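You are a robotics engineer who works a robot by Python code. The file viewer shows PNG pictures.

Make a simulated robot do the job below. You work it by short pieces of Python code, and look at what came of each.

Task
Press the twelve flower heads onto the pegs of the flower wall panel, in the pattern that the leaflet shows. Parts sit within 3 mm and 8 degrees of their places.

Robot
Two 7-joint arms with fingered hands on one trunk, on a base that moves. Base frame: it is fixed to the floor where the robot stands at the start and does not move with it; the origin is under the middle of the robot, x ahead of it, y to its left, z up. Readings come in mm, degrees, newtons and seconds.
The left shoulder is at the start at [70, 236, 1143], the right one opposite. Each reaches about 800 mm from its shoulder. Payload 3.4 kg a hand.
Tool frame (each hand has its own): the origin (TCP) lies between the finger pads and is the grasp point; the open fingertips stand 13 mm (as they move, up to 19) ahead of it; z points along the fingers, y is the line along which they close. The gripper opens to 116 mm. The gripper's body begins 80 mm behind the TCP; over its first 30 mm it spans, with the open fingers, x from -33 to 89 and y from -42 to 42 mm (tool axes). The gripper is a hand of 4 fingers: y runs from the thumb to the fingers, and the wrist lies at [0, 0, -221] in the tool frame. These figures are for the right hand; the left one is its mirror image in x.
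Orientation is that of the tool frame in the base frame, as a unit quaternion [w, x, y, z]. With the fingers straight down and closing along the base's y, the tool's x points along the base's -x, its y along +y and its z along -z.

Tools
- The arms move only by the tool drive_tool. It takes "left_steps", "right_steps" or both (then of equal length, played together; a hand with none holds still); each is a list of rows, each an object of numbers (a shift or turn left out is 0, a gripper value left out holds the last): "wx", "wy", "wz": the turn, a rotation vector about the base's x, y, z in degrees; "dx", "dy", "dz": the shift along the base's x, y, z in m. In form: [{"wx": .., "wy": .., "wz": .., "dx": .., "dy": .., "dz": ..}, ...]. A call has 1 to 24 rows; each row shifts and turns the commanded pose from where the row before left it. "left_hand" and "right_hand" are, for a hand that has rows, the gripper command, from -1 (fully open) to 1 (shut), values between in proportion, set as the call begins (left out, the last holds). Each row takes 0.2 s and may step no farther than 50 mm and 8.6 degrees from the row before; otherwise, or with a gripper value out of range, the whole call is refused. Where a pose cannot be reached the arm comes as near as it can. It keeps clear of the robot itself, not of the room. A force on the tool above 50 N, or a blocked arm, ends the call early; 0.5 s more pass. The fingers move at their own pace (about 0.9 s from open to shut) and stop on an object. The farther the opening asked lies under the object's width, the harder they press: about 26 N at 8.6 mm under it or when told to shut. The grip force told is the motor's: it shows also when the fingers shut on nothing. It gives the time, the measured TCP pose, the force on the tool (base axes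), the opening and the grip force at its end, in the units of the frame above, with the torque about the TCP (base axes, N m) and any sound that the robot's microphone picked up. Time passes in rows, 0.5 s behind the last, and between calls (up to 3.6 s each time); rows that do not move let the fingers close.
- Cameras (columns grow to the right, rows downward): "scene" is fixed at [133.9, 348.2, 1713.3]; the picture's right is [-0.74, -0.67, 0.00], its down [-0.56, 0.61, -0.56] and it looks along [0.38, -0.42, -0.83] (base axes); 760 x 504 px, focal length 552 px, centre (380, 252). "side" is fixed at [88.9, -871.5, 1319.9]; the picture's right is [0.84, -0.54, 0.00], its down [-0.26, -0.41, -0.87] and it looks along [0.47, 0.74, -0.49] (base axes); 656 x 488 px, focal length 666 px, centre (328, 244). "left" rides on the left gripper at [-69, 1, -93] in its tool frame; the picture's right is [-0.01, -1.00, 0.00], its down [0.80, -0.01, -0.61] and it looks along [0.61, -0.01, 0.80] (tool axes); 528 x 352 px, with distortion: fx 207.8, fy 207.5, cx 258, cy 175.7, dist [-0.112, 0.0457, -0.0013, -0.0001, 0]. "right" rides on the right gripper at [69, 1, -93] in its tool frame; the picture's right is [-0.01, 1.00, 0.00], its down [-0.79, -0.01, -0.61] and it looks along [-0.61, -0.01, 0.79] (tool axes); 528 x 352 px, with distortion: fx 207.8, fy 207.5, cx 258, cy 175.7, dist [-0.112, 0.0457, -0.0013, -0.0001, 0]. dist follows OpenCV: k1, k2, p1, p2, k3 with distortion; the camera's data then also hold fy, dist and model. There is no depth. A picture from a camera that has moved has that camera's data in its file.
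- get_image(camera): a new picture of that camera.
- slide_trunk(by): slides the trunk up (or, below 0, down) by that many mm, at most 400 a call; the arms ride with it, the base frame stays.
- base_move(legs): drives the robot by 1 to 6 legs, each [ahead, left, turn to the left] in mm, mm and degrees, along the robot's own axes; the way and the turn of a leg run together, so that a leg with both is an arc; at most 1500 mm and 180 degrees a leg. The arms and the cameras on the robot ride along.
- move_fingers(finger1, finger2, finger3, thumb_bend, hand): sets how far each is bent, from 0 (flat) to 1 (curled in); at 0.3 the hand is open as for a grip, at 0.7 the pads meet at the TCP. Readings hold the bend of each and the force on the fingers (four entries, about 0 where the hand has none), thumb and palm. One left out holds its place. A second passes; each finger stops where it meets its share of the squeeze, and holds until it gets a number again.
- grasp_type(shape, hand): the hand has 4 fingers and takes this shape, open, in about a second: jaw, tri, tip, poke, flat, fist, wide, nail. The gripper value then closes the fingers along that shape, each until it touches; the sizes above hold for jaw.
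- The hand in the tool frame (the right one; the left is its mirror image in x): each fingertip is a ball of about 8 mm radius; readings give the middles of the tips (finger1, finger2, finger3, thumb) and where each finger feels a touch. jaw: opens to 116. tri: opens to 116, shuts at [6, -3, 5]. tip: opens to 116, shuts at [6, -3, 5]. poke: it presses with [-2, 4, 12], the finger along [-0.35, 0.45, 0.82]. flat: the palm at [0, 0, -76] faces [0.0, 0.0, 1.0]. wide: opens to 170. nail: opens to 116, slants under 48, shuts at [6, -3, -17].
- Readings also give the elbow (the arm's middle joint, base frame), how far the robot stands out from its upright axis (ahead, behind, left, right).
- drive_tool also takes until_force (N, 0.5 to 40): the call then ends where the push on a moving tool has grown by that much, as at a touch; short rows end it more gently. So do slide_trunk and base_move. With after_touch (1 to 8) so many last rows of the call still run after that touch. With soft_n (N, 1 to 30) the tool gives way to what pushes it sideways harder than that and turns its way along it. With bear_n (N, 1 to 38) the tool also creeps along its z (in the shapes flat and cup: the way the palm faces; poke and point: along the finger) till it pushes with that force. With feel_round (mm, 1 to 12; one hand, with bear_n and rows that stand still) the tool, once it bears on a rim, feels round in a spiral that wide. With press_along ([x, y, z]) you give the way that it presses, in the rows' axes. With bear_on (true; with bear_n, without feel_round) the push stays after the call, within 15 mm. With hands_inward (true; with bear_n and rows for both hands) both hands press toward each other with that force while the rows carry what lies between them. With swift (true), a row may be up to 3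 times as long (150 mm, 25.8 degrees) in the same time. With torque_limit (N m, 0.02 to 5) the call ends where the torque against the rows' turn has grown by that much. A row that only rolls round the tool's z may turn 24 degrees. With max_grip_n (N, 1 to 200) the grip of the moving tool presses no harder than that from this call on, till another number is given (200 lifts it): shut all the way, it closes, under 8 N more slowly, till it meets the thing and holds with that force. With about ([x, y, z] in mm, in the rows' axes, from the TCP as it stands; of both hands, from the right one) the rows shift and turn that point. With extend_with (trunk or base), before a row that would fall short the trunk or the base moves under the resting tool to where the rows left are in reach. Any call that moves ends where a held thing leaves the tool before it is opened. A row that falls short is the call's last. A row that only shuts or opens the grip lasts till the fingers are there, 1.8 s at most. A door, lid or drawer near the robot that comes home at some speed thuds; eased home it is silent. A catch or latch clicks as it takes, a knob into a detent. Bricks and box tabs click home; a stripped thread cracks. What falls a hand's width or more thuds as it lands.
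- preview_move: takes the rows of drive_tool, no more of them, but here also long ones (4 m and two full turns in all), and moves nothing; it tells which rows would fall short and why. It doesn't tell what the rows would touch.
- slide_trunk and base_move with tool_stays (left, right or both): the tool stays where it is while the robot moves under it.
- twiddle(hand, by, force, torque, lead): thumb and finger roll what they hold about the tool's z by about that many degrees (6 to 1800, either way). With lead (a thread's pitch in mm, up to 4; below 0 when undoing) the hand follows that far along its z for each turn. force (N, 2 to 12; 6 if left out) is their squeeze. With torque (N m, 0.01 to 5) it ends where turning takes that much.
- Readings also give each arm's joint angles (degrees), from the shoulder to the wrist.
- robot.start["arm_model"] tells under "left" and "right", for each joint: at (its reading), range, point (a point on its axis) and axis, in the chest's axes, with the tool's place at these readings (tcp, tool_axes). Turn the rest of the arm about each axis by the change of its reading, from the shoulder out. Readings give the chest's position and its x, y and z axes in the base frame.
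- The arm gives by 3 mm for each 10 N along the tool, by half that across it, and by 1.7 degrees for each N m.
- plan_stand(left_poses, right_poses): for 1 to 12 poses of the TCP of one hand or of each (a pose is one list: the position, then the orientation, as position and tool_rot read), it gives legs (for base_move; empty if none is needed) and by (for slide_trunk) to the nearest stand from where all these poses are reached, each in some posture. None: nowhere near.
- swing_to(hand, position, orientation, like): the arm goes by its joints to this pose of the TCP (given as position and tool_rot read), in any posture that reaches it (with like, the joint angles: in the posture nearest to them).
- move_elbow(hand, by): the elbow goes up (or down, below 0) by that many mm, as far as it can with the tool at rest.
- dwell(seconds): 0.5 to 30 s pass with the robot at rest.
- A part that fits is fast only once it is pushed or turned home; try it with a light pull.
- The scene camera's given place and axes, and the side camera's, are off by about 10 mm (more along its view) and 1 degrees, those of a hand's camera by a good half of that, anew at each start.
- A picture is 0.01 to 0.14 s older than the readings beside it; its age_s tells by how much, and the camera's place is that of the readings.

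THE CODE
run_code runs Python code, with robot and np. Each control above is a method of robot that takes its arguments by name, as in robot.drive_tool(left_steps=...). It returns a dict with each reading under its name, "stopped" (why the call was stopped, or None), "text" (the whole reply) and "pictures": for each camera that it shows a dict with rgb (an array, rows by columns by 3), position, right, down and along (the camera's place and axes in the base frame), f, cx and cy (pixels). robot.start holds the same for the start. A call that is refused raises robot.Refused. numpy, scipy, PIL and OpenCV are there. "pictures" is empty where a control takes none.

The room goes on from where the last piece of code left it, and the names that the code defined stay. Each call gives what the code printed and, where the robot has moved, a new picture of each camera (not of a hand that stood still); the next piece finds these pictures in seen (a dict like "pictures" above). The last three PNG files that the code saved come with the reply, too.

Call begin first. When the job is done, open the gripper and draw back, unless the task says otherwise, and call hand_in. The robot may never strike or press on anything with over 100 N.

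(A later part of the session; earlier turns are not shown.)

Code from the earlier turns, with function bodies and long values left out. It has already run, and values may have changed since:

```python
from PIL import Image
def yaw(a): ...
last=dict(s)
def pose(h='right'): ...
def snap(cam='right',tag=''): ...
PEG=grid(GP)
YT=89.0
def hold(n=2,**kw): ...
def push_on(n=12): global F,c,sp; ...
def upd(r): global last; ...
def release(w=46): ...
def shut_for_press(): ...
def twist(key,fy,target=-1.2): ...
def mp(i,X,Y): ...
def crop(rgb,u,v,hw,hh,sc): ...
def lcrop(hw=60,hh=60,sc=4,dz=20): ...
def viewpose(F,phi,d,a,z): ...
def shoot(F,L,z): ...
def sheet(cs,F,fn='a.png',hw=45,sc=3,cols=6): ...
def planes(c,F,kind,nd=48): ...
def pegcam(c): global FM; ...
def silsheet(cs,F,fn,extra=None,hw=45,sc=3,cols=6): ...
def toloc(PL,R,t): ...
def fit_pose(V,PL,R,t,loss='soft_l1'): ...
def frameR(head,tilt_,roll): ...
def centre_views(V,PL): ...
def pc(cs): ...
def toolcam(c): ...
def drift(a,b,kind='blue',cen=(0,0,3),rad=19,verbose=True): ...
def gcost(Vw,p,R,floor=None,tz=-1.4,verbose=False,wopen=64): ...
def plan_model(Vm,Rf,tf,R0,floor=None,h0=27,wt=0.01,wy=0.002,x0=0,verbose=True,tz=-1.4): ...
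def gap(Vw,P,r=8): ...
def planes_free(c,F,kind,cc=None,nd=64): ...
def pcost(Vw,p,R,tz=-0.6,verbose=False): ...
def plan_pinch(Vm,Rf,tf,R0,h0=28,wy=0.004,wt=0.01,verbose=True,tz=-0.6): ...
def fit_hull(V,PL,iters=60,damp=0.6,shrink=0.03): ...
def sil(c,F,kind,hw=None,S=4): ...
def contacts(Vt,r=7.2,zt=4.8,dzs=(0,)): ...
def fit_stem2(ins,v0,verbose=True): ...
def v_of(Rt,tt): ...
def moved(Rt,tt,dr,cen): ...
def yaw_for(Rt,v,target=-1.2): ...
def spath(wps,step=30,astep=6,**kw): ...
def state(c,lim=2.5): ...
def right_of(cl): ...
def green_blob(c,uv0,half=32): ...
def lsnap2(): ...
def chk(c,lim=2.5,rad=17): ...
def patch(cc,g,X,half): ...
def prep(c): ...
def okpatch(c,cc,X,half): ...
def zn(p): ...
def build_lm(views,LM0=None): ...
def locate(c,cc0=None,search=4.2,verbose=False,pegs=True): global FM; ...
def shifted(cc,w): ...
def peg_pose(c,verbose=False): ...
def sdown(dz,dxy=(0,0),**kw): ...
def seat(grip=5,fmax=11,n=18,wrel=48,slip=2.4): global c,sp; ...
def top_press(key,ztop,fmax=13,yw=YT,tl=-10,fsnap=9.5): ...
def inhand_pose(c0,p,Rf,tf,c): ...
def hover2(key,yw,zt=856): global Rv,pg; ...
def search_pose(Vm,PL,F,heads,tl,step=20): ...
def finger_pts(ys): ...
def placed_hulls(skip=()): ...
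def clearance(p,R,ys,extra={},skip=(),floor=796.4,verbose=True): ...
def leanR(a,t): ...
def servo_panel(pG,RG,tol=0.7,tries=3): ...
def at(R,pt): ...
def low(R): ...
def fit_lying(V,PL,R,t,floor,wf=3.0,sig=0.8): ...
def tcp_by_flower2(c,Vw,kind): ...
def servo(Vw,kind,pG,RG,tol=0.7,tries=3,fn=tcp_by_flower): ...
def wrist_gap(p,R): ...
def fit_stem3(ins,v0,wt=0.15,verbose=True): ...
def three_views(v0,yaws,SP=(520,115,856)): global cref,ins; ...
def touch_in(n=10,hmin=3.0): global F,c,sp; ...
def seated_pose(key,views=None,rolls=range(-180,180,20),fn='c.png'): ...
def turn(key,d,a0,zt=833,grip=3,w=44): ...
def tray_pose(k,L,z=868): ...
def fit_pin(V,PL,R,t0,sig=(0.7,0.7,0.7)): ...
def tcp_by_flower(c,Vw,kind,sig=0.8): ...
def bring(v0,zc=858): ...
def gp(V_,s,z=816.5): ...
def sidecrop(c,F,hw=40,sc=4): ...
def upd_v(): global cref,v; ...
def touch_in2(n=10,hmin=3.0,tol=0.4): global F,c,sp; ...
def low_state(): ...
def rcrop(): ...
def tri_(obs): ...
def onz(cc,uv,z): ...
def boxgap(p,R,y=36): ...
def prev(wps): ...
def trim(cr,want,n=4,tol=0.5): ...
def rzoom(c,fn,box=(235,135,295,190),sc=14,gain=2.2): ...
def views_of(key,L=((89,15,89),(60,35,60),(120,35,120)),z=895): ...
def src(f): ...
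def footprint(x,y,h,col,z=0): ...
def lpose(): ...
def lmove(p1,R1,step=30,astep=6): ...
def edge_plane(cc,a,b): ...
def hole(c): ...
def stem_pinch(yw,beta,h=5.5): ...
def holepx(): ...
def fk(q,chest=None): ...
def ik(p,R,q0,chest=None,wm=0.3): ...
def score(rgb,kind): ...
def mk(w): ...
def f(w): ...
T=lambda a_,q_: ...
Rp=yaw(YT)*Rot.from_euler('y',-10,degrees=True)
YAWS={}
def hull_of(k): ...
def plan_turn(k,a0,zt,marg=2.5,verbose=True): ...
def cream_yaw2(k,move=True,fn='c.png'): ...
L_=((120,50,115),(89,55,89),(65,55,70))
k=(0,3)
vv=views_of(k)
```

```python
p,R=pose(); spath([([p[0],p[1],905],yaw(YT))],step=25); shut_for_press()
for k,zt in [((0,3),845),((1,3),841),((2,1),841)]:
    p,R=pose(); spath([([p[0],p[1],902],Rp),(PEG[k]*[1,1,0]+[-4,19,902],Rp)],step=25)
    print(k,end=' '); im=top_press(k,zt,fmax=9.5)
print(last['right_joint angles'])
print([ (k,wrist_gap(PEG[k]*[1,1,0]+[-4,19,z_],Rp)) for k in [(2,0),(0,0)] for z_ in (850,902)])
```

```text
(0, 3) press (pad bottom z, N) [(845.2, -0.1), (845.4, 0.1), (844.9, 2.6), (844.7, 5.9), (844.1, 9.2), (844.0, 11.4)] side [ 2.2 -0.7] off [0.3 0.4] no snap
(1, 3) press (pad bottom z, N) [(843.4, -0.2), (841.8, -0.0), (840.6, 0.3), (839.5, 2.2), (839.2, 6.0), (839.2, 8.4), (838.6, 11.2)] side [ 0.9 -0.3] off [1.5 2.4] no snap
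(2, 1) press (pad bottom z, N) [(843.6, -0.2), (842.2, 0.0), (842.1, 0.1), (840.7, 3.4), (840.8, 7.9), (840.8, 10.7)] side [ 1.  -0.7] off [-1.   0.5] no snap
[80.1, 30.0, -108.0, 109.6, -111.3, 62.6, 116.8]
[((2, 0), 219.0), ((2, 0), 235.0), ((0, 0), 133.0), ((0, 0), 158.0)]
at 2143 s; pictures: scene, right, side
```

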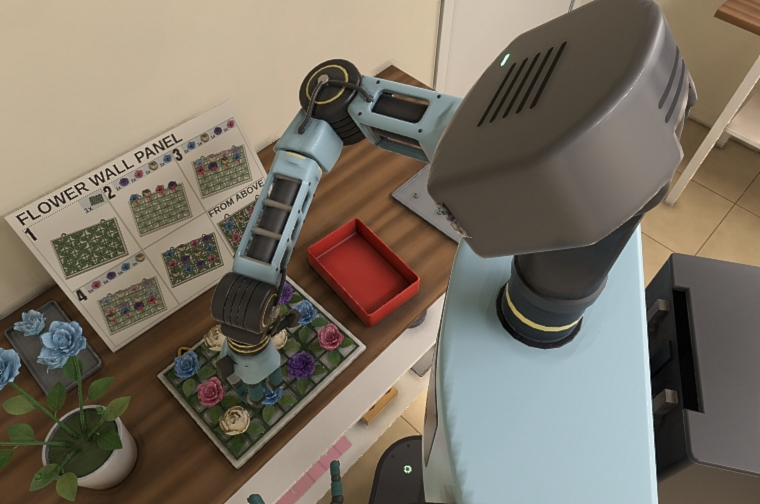

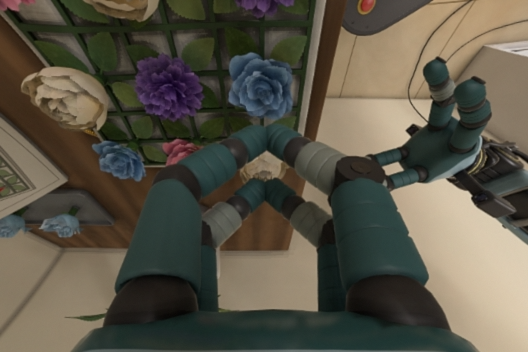

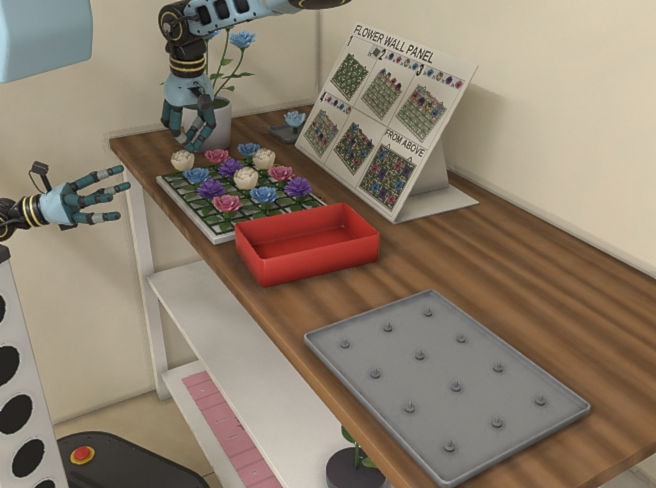

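```python
for k,zt in [((2,0),853),((0,0),841)]:
    p,R=pose(); wp=[([p[0],p[1],905],Rp)]+([([580,275,905],Rp)] if k==(0,0) else [])+[(PEG[k]*[1,1,0]+[-4,19,905],Rp)]
    t_=prev(wp+[(PEG[k]*[1,1,0]+[-4,19,845],Rp)]); print(t_)
    if 'every row' not in t_: break
    spath(wp,step=25)
    print(k,end=' '); im=top_press(k,zt,fmax=9.5)
print(last['right_joint angles'])
```

```text
every row is in reach
(2, 0) press (pad bottom z, N) [(854.9, 0.2), (854.7, 1.5), (854.1, 3.0), (854.0, 4.1), (854.1, 8.4), (853.6, 11.1)] side [-0.7 -0.2] off [-1.1  0.2] no snap
every row is in reach
(0, 0) press (pad bottom z, N) [(843.0, 0.0), (841.9, -0.2), (840.5, 0.6), (840.2, 3.0), (840.1, 4.2), (838.9, 7.7), (838.5, 10.4)] side [ 0.8 -0.6] off [ 0.2 -2.7] no snap
[79.0, 18.9, -101.9, 70.2, -94.0, 61.8, 84.2]
at 2165 s; pictures: scene, right, side
```

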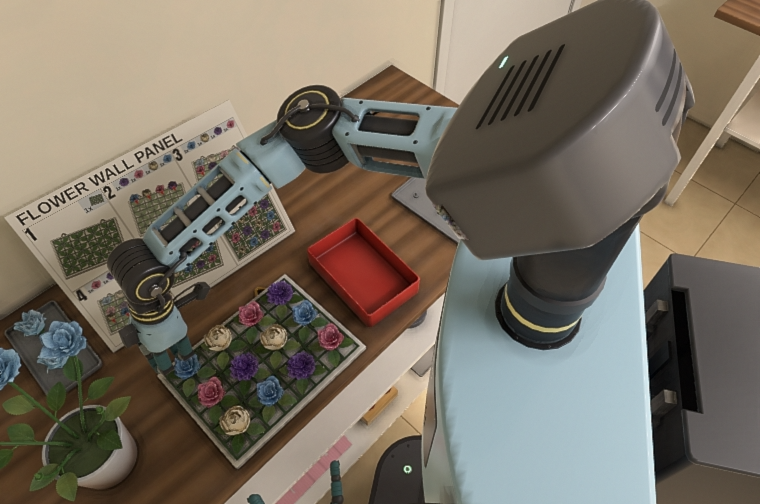

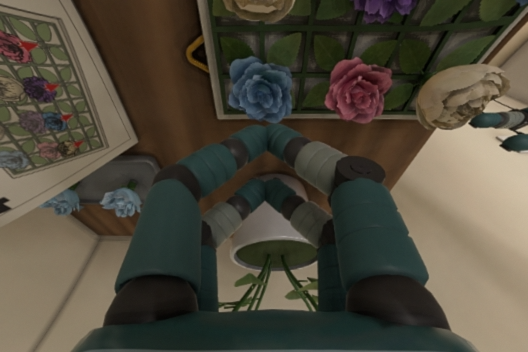

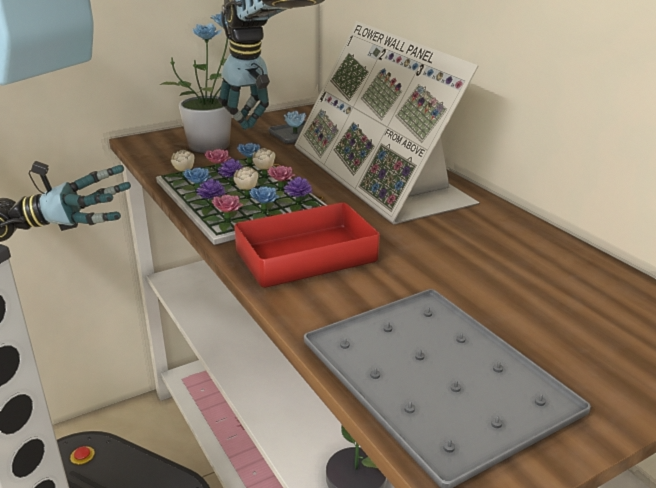

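```python
p,R=pose(); spath([([p[0]-10,p[1]-20,910],Rp),([620,160,920],yaw(YT))],step=25); hold(3,right_hand=-1)
spath([([635,75,925],yaw(YT))],step=25); hold(1); c1=snap()
im1=Image.fromarray(c1['rgb']).crop((0,40,200,300)).resize((800,1040),Image.LANCZOS).rotate(-90,expand=True)
im1.save('a.png')
spath([([570,120,960],yaw(YT))],step=25); hold(1); c2=snap()
Image.fromarray(c2['rgb']).crop((130,0,430,240)).resize((1200,960),Image.LANCZOS).rotate(-90,expand=True).save('b.png')
cl=snap('left'); Image.fromarray(cl['rgb']).resize((1584,1056),Image.LANCZOS).save('c.png'); print(last['right_joint angles'])
```

```text
[89.3, 53.5, -104.7, 119.3, -98.1, 77.0, 97.8]
at 2172 s; pictures: scene, right, side, a.png, b.png, c.png
```

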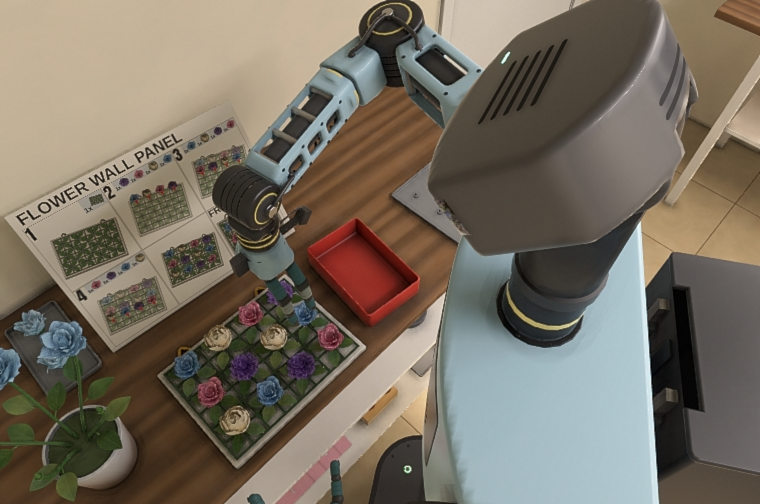

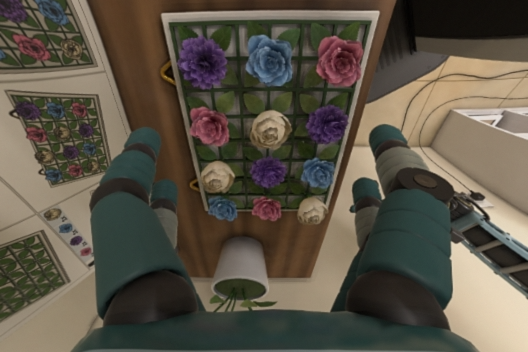

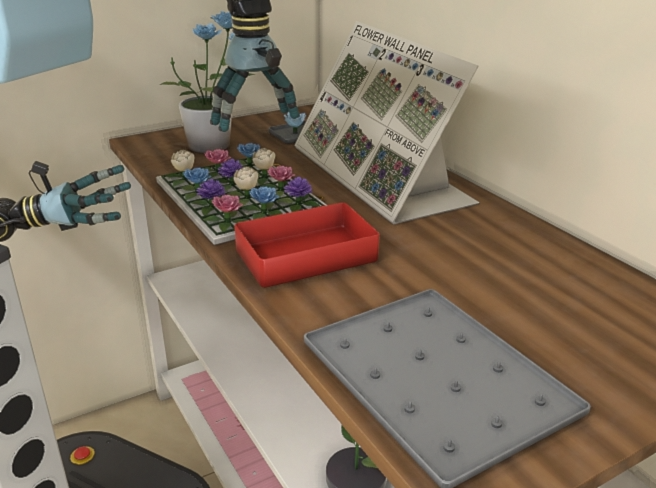

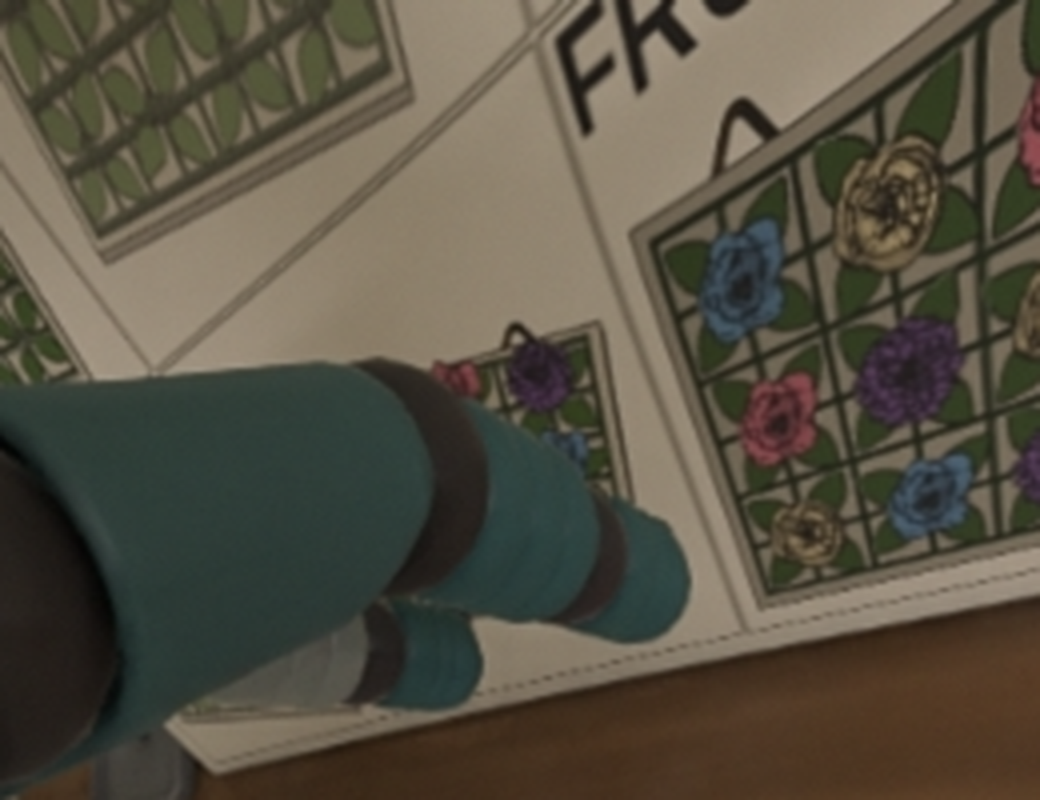

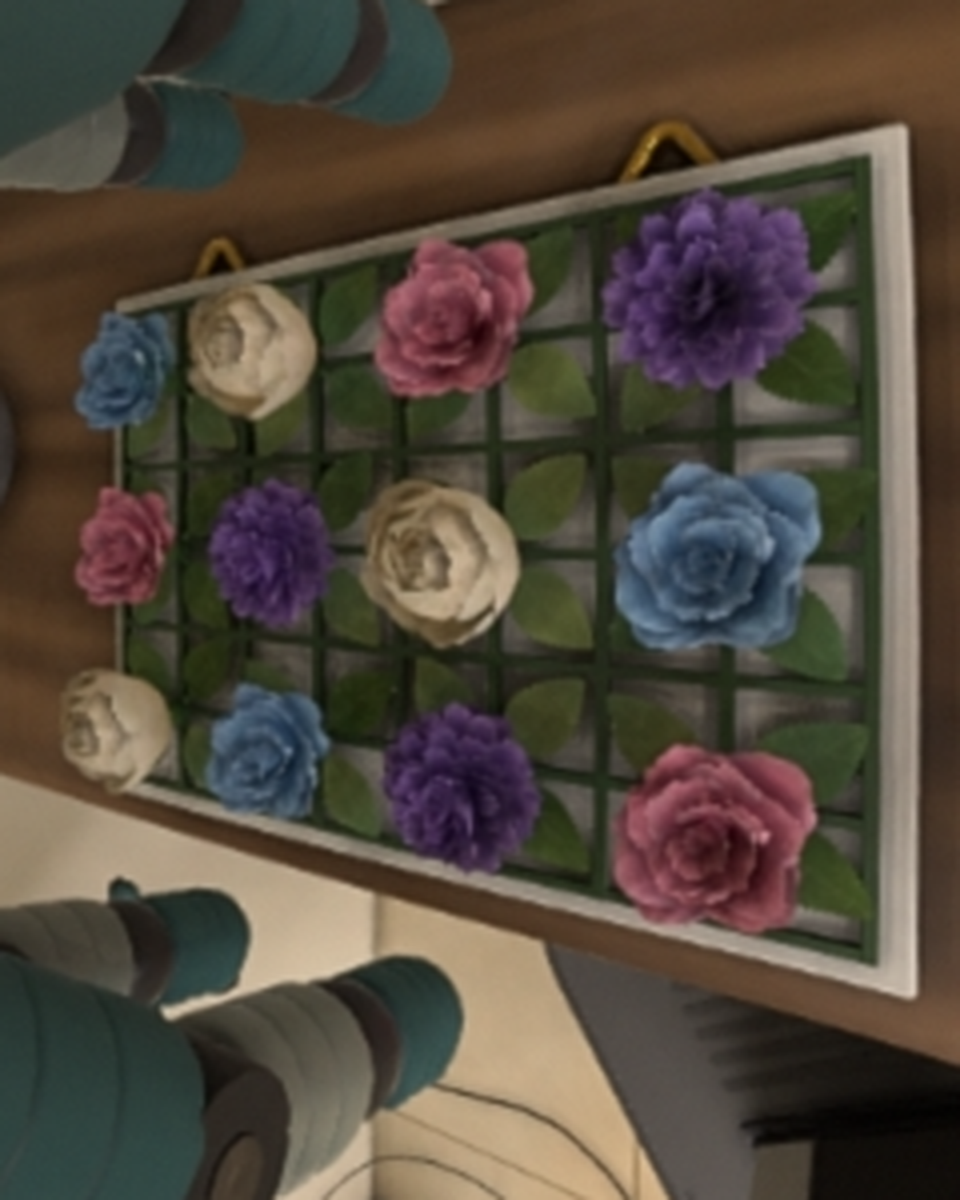

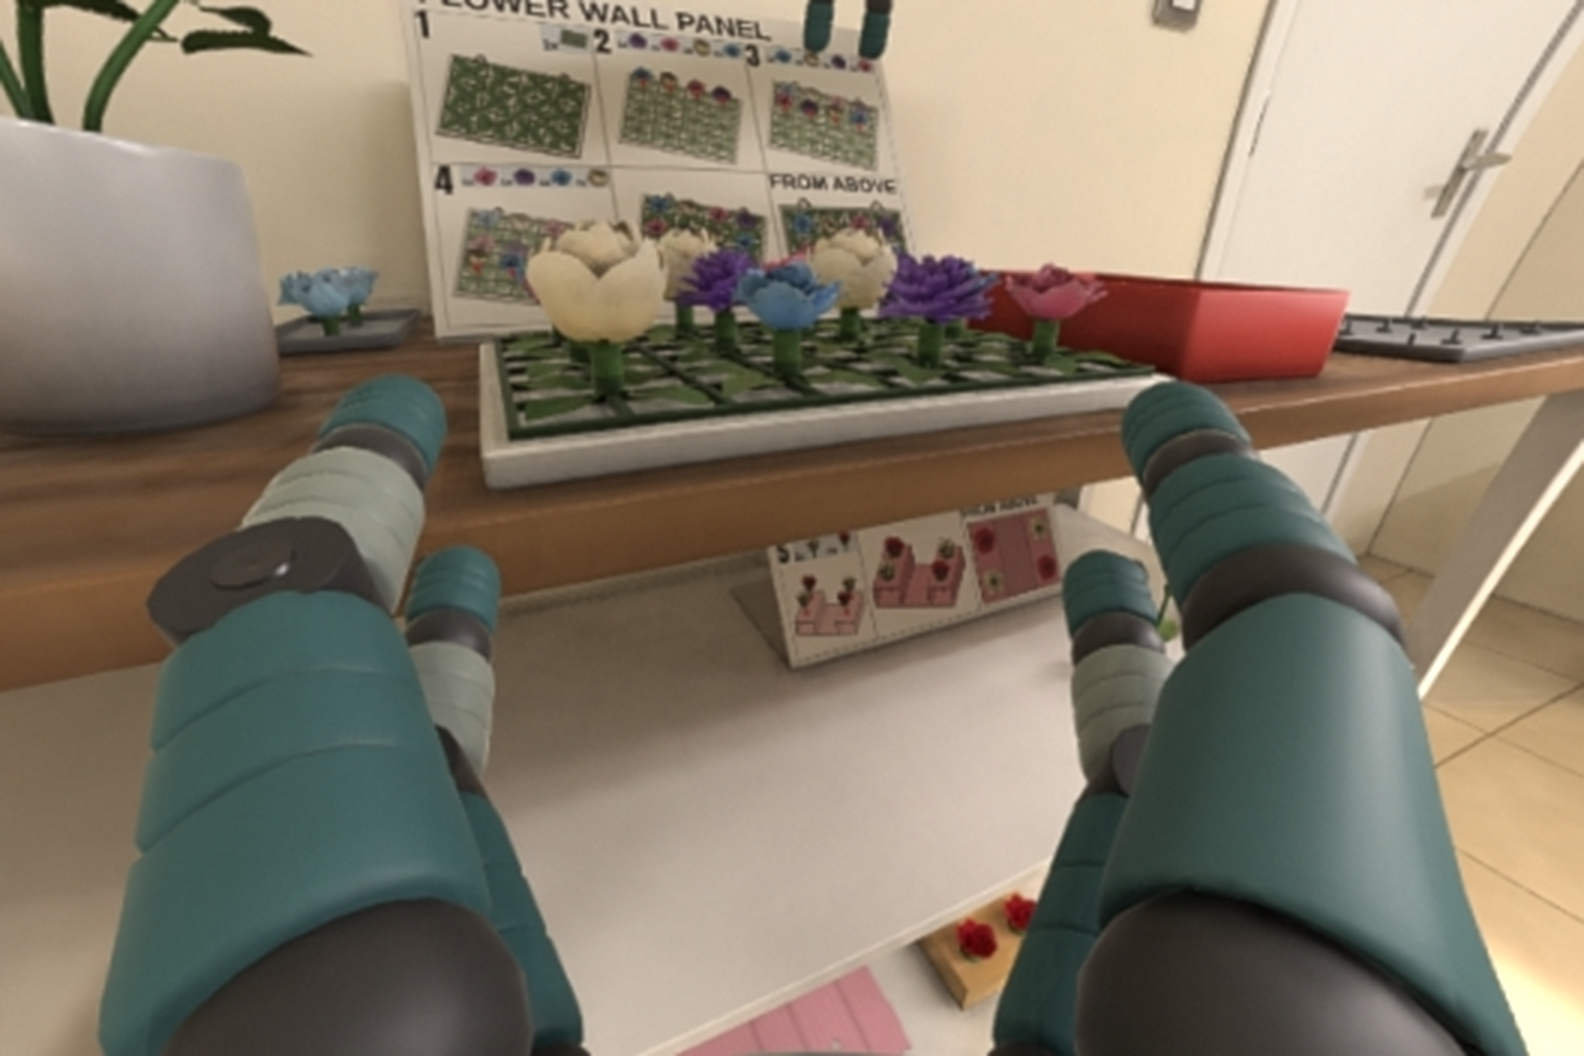

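```python
print(last['left_width'],last['right_width'],last['robot x, y, heading'],last['stands out'])
upd(robot.base_move(legs=[[-180,0,0]],until_force=8)); print(last['stopped'],last['robot x, y, heading'],last['right_position'],last['left_position'],last['right_width'],last['left_width'])
cs=snap('scene'); Image.fromarray(cs['rgb']).crop((0,90,440,490)).resize((1320,1200),Image.LANCZOS).save('a.png')
```

```text
116.2 114.9 [135.5, 72.7, 30.3] [477.0, 263.0, 434.0, 507.0]
None [-24.8, -18.9, 29.9] [411.4, 27.4, 961.6] [202.1, 199.5, 800.4] 114.9 116.2
at 2176 s; pictures: scene, right, left, side, a.png
```

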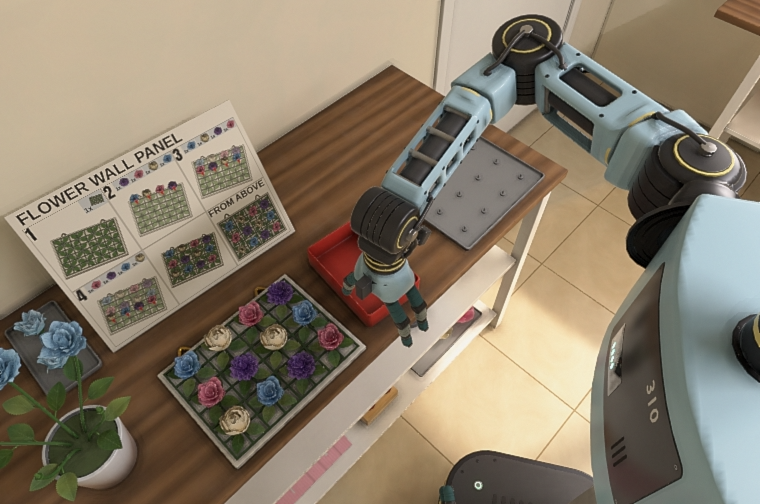

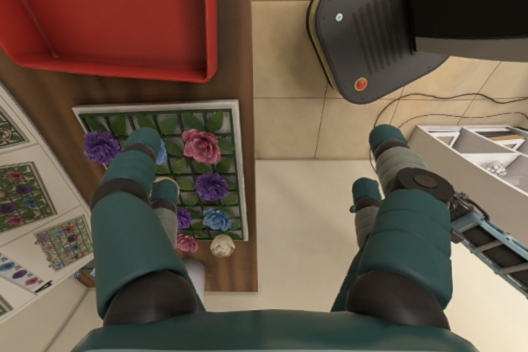

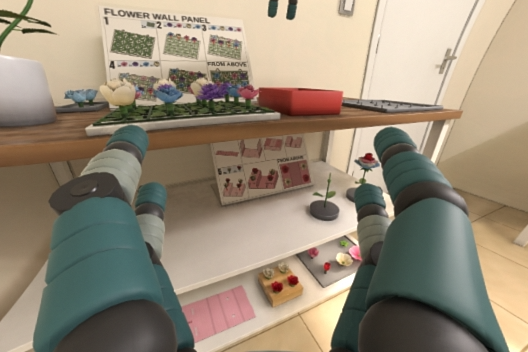

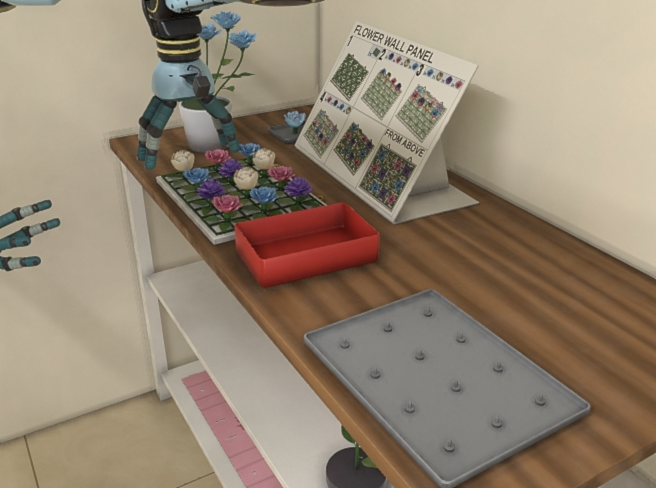

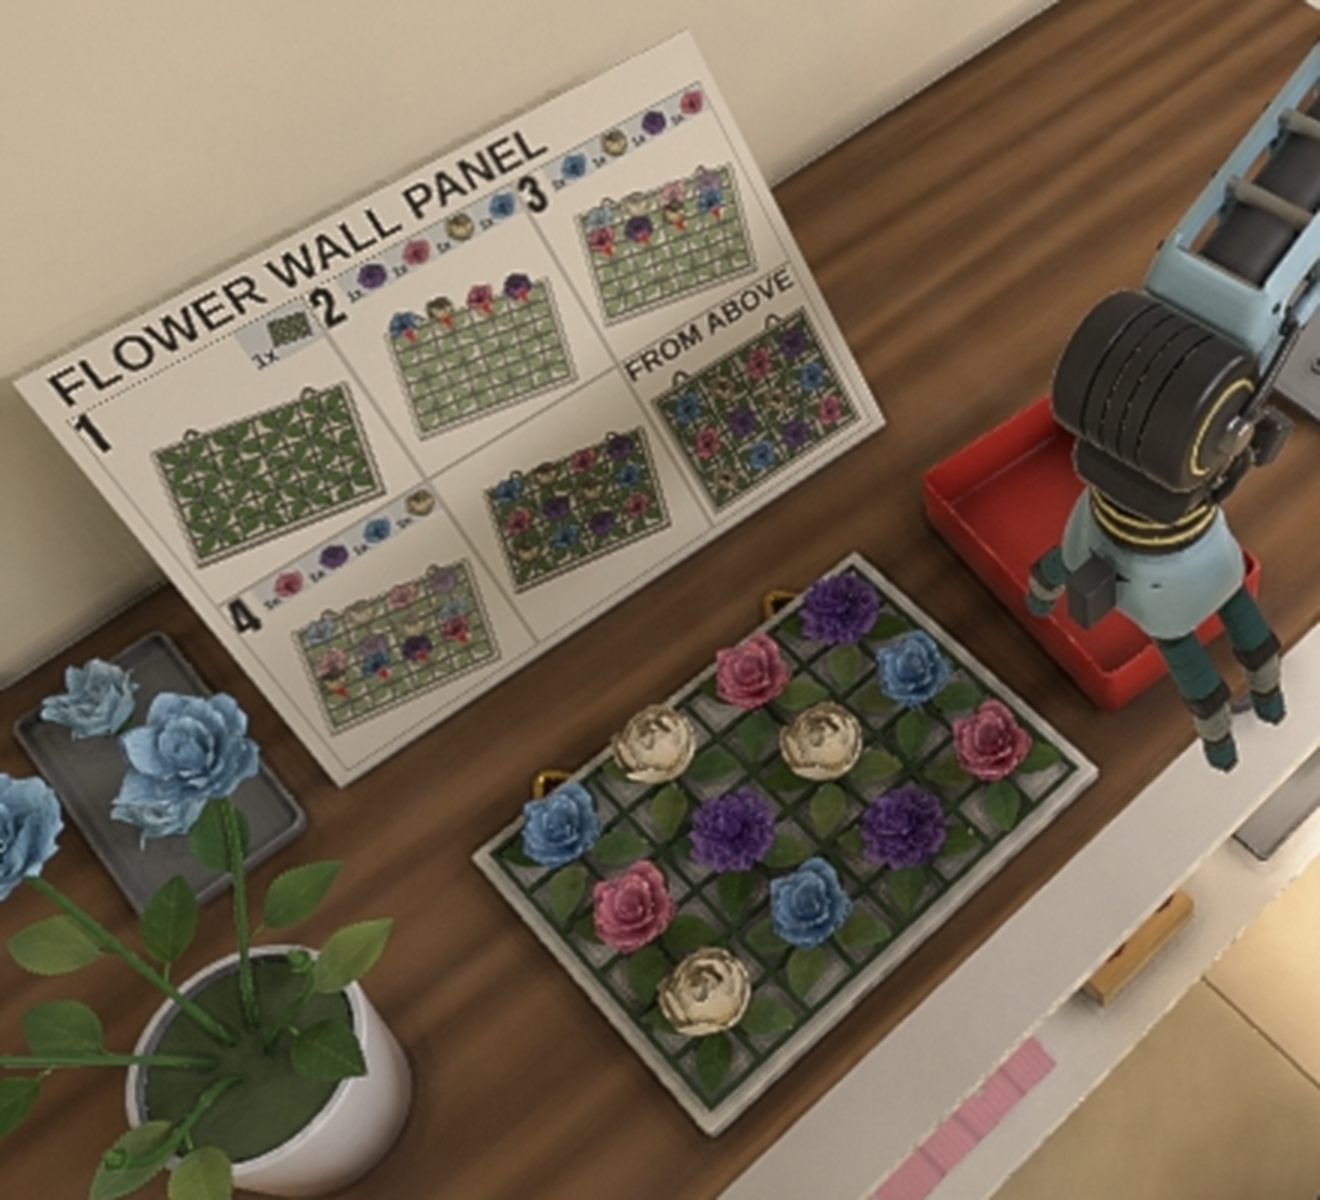

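Request:
hand_in()

```text
Handed in.
```

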